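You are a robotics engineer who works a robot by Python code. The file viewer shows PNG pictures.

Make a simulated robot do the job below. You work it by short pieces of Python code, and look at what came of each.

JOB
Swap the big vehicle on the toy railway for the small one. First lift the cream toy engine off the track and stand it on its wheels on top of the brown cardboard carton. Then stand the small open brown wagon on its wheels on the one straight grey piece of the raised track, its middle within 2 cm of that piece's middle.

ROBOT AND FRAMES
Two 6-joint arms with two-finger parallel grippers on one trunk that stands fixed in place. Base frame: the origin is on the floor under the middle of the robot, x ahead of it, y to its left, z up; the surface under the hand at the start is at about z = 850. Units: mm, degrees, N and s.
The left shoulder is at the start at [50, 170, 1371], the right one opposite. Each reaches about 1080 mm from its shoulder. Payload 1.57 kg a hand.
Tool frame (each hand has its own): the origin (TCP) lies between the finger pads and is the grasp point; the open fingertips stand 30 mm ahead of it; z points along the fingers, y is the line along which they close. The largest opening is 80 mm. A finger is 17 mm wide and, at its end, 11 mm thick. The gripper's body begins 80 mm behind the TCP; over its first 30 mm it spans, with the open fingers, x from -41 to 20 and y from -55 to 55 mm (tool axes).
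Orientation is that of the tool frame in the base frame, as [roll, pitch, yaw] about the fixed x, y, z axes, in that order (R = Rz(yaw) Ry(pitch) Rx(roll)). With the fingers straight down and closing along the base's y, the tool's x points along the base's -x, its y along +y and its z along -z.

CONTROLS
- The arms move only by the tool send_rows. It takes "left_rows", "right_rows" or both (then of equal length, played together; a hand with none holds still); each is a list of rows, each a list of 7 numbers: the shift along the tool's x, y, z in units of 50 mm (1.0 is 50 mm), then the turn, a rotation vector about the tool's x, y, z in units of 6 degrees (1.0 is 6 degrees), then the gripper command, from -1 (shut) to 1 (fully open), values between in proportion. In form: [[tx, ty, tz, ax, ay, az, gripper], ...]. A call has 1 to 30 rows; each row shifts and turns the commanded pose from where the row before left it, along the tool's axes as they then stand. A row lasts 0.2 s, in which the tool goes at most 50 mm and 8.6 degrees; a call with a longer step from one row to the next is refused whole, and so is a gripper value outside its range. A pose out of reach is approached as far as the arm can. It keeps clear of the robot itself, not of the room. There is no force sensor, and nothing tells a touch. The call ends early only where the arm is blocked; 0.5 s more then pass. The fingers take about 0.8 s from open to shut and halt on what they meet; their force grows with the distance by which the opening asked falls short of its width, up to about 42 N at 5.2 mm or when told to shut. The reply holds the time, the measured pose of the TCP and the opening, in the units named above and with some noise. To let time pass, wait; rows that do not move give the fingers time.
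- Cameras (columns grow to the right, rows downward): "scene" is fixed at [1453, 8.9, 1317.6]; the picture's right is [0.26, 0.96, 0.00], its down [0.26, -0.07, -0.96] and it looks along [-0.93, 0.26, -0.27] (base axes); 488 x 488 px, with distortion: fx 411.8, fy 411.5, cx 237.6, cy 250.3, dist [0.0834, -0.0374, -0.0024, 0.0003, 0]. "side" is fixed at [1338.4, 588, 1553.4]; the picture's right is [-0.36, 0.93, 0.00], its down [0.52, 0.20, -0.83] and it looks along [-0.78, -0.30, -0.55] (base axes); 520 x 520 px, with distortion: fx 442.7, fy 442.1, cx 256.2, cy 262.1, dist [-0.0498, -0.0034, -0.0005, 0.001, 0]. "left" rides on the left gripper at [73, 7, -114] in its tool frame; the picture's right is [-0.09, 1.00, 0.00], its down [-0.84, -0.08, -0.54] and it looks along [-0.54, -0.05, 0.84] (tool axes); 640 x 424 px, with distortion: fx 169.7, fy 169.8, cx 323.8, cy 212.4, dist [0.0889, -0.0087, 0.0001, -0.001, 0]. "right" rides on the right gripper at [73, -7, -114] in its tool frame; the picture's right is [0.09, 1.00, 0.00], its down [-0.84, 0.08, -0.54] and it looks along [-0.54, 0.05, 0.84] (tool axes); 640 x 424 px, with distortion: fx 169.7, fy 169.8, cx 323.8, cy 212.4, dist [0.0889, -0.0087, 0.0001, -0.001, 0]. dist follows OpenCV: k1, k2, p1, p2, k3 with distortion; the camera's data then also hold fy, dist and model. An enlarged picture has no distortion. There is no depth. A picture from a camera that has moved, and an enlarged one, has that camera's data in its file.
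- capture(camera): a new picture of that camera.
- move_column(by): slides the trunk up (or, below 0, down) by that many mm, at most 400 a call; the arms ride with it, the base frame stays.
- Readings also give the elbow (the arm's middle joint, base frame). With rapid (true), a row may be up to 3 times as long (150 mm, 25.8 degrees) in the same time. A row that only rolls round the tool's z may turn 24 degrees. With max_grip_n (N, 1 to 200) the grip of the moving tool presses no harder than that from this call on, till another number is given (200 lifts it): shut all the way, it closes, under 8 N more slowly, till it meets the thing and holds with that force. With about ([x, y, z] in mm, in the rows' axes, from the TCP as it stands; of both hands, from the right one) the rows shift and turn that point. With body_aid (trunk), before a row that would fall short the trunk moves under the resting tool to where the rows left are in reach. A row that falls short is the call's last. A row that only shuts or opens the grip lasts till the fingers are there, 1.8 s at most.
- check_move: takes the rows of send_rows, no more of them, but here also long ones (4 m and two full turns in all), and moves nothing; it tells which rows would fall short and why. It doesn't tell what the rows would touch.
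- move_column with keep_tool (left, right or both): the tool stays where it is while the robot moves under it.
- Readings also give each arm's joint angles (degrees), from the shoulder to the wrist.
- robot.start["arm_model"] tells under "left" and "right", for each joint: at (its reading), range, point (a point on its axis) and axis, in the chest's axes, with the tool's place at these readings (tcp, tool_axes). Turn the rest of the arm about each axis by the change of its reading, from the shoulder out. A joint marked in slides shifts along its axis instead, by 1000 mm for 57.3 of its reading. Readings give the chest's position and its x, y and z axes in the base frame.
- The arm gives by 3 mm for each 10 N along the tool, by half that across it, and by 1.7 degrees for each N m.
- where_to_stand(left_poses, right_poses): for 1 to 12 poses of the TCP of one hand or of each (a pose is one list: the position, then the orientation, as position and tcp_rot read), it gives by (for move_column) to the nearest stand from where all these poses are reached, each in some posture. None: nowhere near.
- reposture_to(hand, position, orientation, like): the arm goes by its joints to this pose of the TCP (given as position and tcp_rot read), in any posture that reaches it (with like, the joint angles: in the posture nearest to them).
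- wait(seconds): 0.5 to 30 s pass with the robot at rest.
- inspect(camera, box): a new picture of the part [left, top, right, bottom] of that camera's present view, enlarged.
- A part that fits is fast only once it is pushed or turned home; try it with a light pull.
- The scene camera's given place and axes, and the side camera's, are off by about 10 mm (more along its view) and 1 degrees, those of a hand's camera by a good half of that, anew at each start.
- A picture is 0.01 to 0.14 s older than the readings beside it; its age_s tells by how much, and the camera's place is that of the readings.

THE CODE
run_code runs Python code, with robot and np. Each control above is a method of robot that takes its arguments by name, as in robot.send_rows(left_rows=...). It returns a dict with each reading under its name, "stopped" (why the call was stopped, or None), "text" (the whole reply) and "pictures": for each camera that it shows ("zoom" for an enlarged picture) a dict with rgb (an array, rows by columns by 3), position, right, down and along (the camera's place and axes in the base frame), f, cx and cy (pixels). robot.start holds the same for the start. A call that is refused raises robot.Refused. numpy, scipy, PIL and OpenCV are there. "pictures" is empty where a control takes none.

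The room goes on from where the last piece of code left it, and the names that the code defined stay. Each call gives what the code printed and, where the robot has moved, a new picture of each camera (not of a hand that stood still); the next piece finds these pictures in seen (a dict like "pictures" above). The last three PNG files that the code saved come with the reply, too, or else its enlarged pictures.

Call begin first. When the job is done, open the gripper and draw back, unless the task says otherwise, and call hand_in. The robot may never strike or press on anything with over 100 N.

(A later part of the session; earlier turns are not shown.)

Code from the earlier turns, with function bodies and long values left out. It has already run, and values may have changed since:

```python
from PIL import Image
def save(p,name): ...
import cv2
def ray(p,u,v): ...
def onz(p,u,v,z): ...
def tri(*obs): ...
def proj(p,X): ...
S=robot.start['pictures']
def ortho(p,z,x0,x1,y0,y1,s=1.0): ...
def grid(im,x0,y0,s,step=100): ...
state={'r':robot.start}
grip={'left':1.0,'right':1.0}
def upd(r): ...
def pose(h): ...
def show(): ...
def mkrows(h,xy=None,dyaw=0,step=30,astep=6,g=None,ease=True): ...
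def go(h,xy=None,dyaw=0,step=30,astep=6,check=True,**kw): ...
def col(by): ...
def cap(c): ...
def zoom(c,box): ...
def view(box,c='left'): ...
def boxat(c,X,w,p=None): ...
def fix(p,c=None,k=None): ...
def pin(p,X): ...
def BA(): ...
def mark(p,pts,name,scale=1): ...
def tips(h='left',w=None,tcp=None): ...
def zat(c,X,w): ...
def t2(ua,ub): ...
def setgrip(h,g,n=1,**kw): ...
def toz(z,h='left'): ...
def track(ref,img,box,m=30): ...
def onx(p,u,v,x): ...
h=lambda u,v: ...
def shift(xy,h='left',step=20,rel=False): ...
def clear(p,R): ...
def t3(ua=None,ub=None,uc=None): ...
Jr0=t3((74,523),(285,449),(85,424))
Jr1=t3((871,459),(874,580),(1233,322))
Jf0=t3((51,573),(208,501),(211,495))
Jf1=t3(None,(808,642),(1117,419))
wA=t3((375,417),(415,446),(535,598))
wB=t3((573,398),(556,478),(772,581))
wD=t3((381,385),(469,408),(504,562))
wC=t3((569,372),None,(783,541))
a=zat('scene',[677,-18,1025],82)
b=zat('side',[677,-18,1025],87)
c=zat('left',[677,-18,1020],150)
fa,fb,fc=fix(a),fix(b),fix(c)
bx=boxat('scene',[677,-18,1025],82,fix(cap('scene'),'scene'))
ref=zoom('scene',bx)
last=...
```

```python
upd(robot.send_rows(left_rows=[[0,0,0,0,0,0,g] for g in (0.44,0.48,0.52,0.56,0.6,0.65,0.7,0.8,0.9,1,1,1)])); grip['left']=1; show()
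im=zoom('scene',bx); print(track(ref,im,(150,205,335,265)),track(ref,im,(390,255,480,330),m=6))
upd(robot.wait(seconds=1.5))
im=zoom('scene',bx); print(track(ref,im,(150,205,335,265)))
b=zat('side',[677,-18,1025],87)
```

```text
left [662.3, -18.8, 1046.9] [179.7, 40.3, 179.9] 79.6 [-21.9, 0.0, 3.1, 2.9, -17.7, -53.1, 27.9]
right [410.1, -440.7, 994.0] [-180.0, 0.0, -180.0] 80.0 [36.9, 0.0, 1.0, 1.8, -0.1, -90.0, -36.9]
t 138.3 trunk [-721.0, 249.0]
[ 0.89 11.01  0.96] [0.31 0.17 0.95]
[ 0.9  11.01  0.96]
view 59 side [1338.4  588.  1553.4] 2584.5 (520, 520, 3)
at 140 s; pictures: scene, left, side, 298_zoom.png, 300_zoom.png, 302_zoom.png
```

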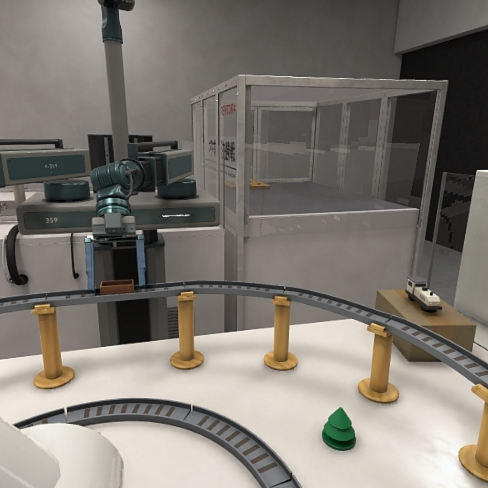

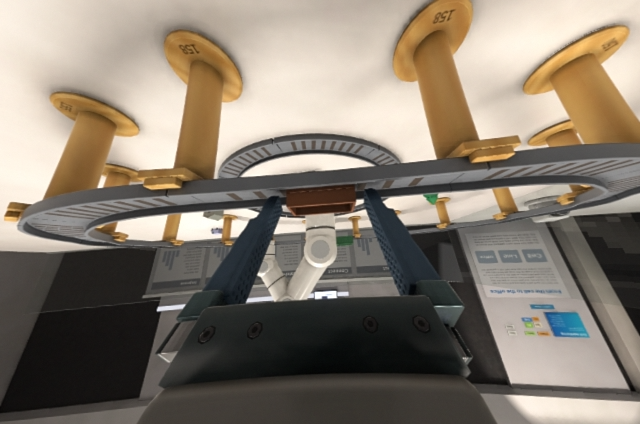

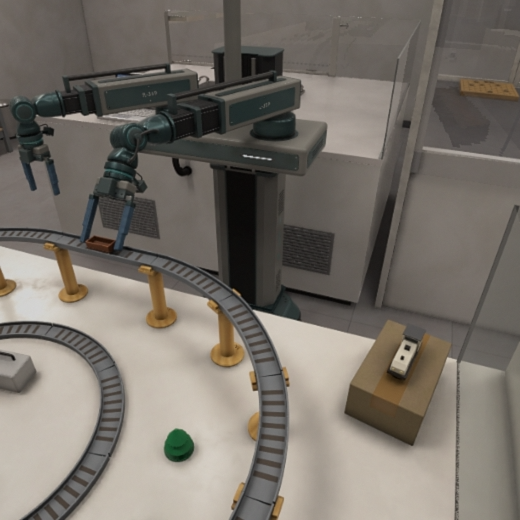

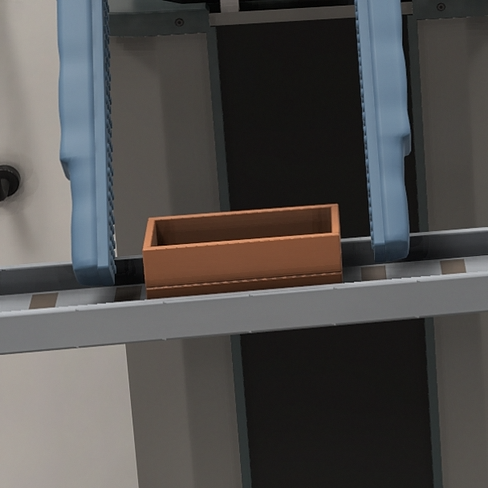

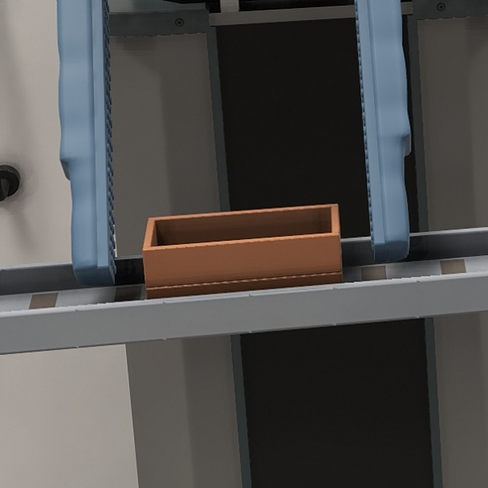

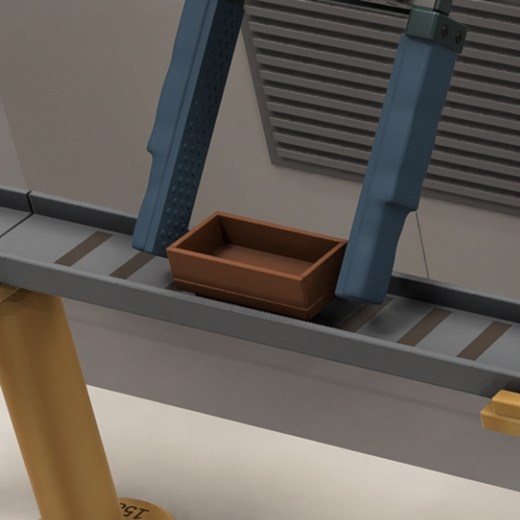

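```python
col(25); col(130); show()
rows=[[0,0,0,0,40/6/10,0,1]]*10+[[0,0,0,0,0,0,1]]
print(robot.check_move(left_rows=rows,about=[0,0,-220])['text'])
upd(robot.send_rows(left_rows=rows,about=[0,0,-220])); show()
upd(robot.wait(seconds=5))
im=zoom('scene',bx); print('wagon',track(ref,im,(150,205,335,265)))
a=zat('scene',[677,-18,1025],165); b=zat('side',[677,-18,1025],165)
e1=zat('scene',[705,647,945],110); e2=zat('side',[705,647,935],150)
Image.fromarray(np.hstack([cv2.resize(a['rgb'],(732,732),interpolation=cv2.INTER_CUBIC),cv2.resize(b['rgb'],(780,780),interpolation=cv2.INTER_CUBIC)[:732]])).save('a.png')
Image.fromarray(np.hstack([e1['rgb'],e2['rgb'][:488]])).save('b.png')
d=[]
for cn in('scene','side'):
    now=cap(cn)['rgb'].astype(float); st=S[cn]['rgb'].astype(float)
    now*=np.median(st[350:]/np.maximum(now[350:],1))
    d.append(np.clip(np.abs(now-st)*3,0,255).astype('u1')[-488:])
Image.fromarray(np.hstack(d)).save('c.png')
```

```text
left [664.1, -18.8, 1202.1] [179.9, 40.2, 179.9] 79.6 [-21.8, 0.0, 3.2, 2.9, -17.5, -53.3, 27.7]
right [411.2, -441.9, 1150.0] [-180.0, 0.0, -180.0] 80.0 [36.8, 0.0, 1.0, 1.8, -0.1, -90.0, -36.8]
t 142.8 trunk [-876.0, 94.0]
every row is in reach
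left [520.9, -19.8, 1150.2] [179.8, 0.4, -179.9] 79.6 [-21.9, 0.0, 3.1, 2.9, -0.3, -89.7, 22.0]
right [411.0, -441.8, 1150.1] [-180.0, 0.0, -180.0] 80.0 [36.9, 0.0, 1.0, 1.8, -0.1, -90.0, -36.9]
t 145.2 trunk [-876.0, 94.0]
wagon [ 0.98 11.01  0.95]
view 60 scene [1453.     8.9 1317.6] 1222.4 (488, 488, 3)
view 61 side [1338.4  588.  1553.4] 1357.2 (520, 520, 3)
view 62 scene [1453.     8.9 1317.6] 1844.5 (488, 488, 3)
view 63 side [1338.4  588.  1553.4] 1489.1 (520, 520, 3)
at 150 s; pictures: scene, right, left, side, a.png, b.png, c.png
```

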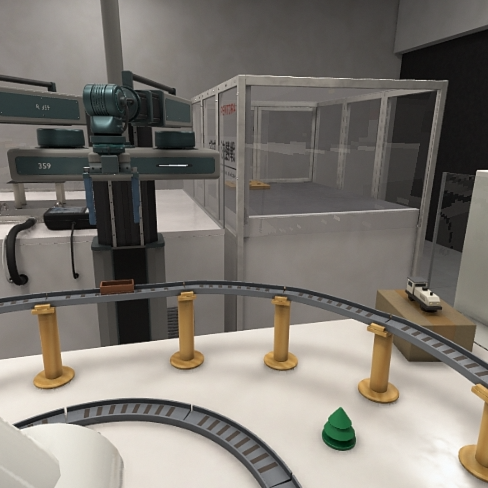

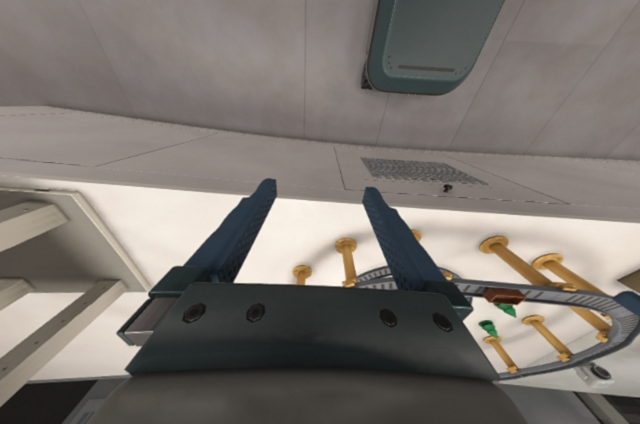

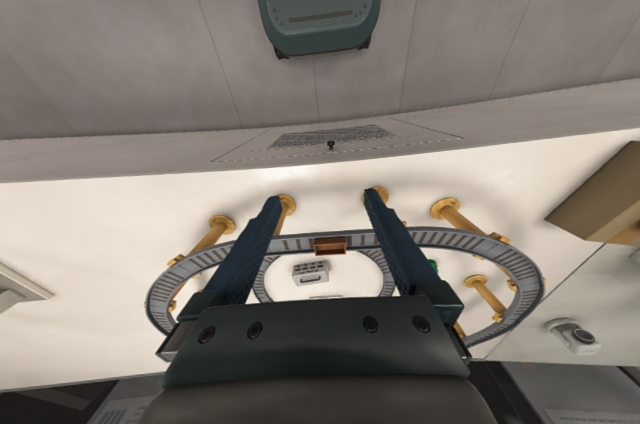

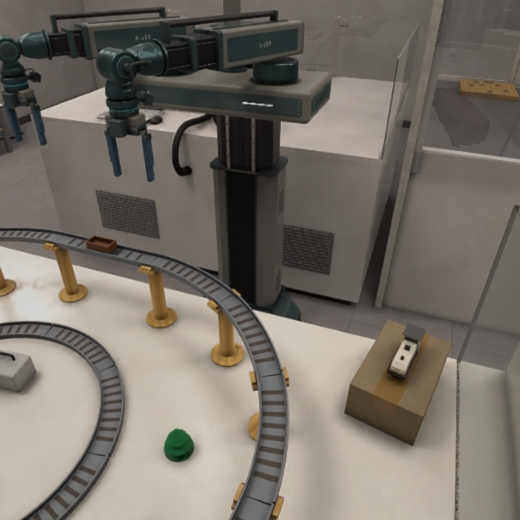

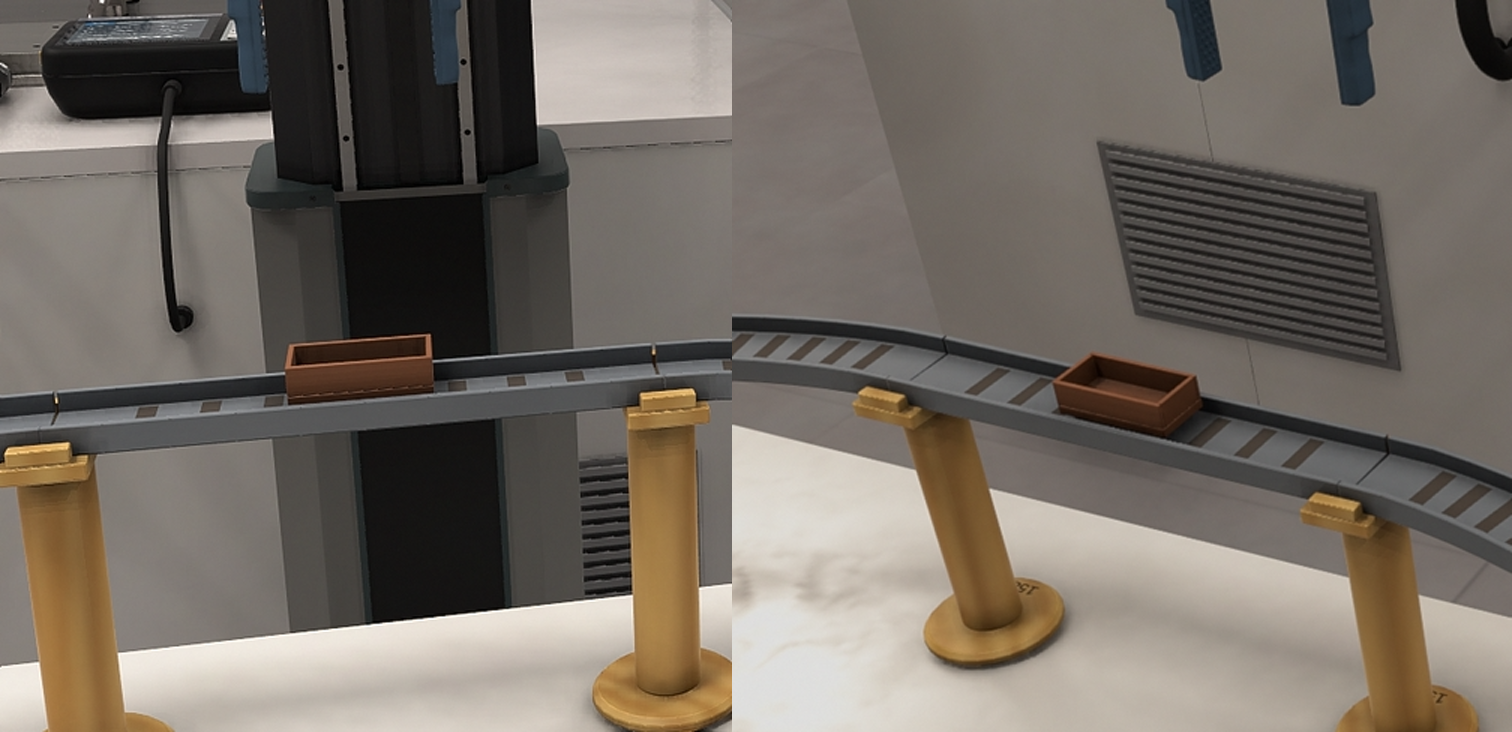

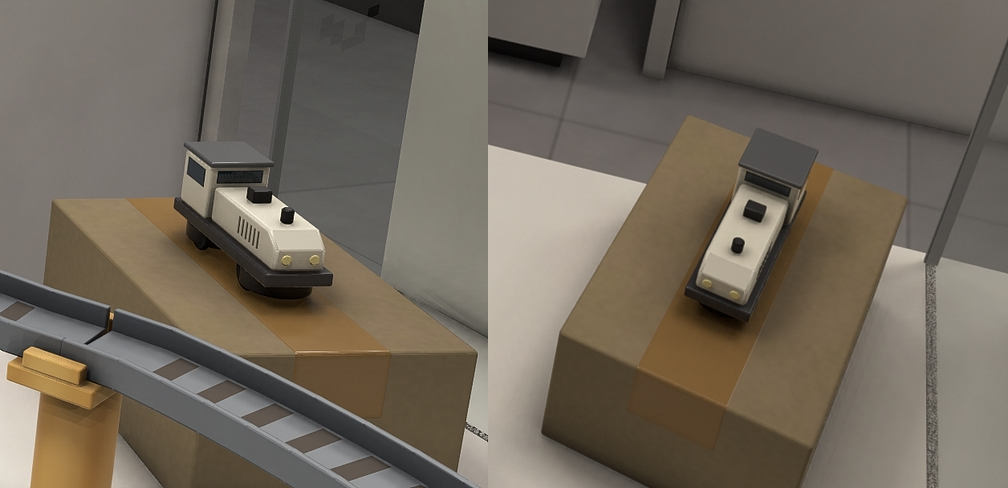

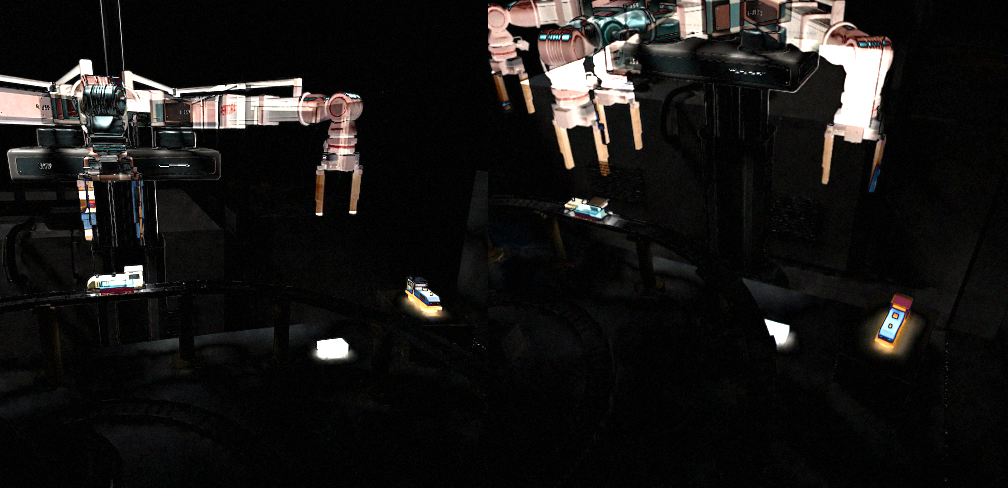

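```python
fa,fb=fix(a),fix(b)
def tt(ua,ub): return tri((fa,(ua[0]+.5)/1.5-.5,(ua[1]+.5)/1.5-.5),(fb,(ub[0]-732+.5)/1.5-.5,(ub[1]+.5)/1.5-.5))[0]
W=np.array([tt((285,367),(1053,381)),tt((432,354),(1160,406)),tt((430,334),(1196,375)),tt((289,344),(1093,353))])
J=np.array([tt((55,392),(945,336)),tt((653,344),(1387,435))])
print(W,W.mean(0)); print(J,J.mean(0)+[20.5,0,0])
```

```text
[[ 691.8  -48.4 1033.5]
 [ 691.9   11.9 1033.8]
 [ 662.8   11.2 1033.1]
 [ 662.7  -48.3 1033. ]] [ 677.3   -18.4  1033.35]
[[ 657.6 -145.6 1018.3]
 [ 657.4  110.1 1018.4]] [ 678.    -17.75 1018.35]
at 150 s; pictures: none, as the robot has not moved
```

Request:
hand_in()

```text
Handed in.
```

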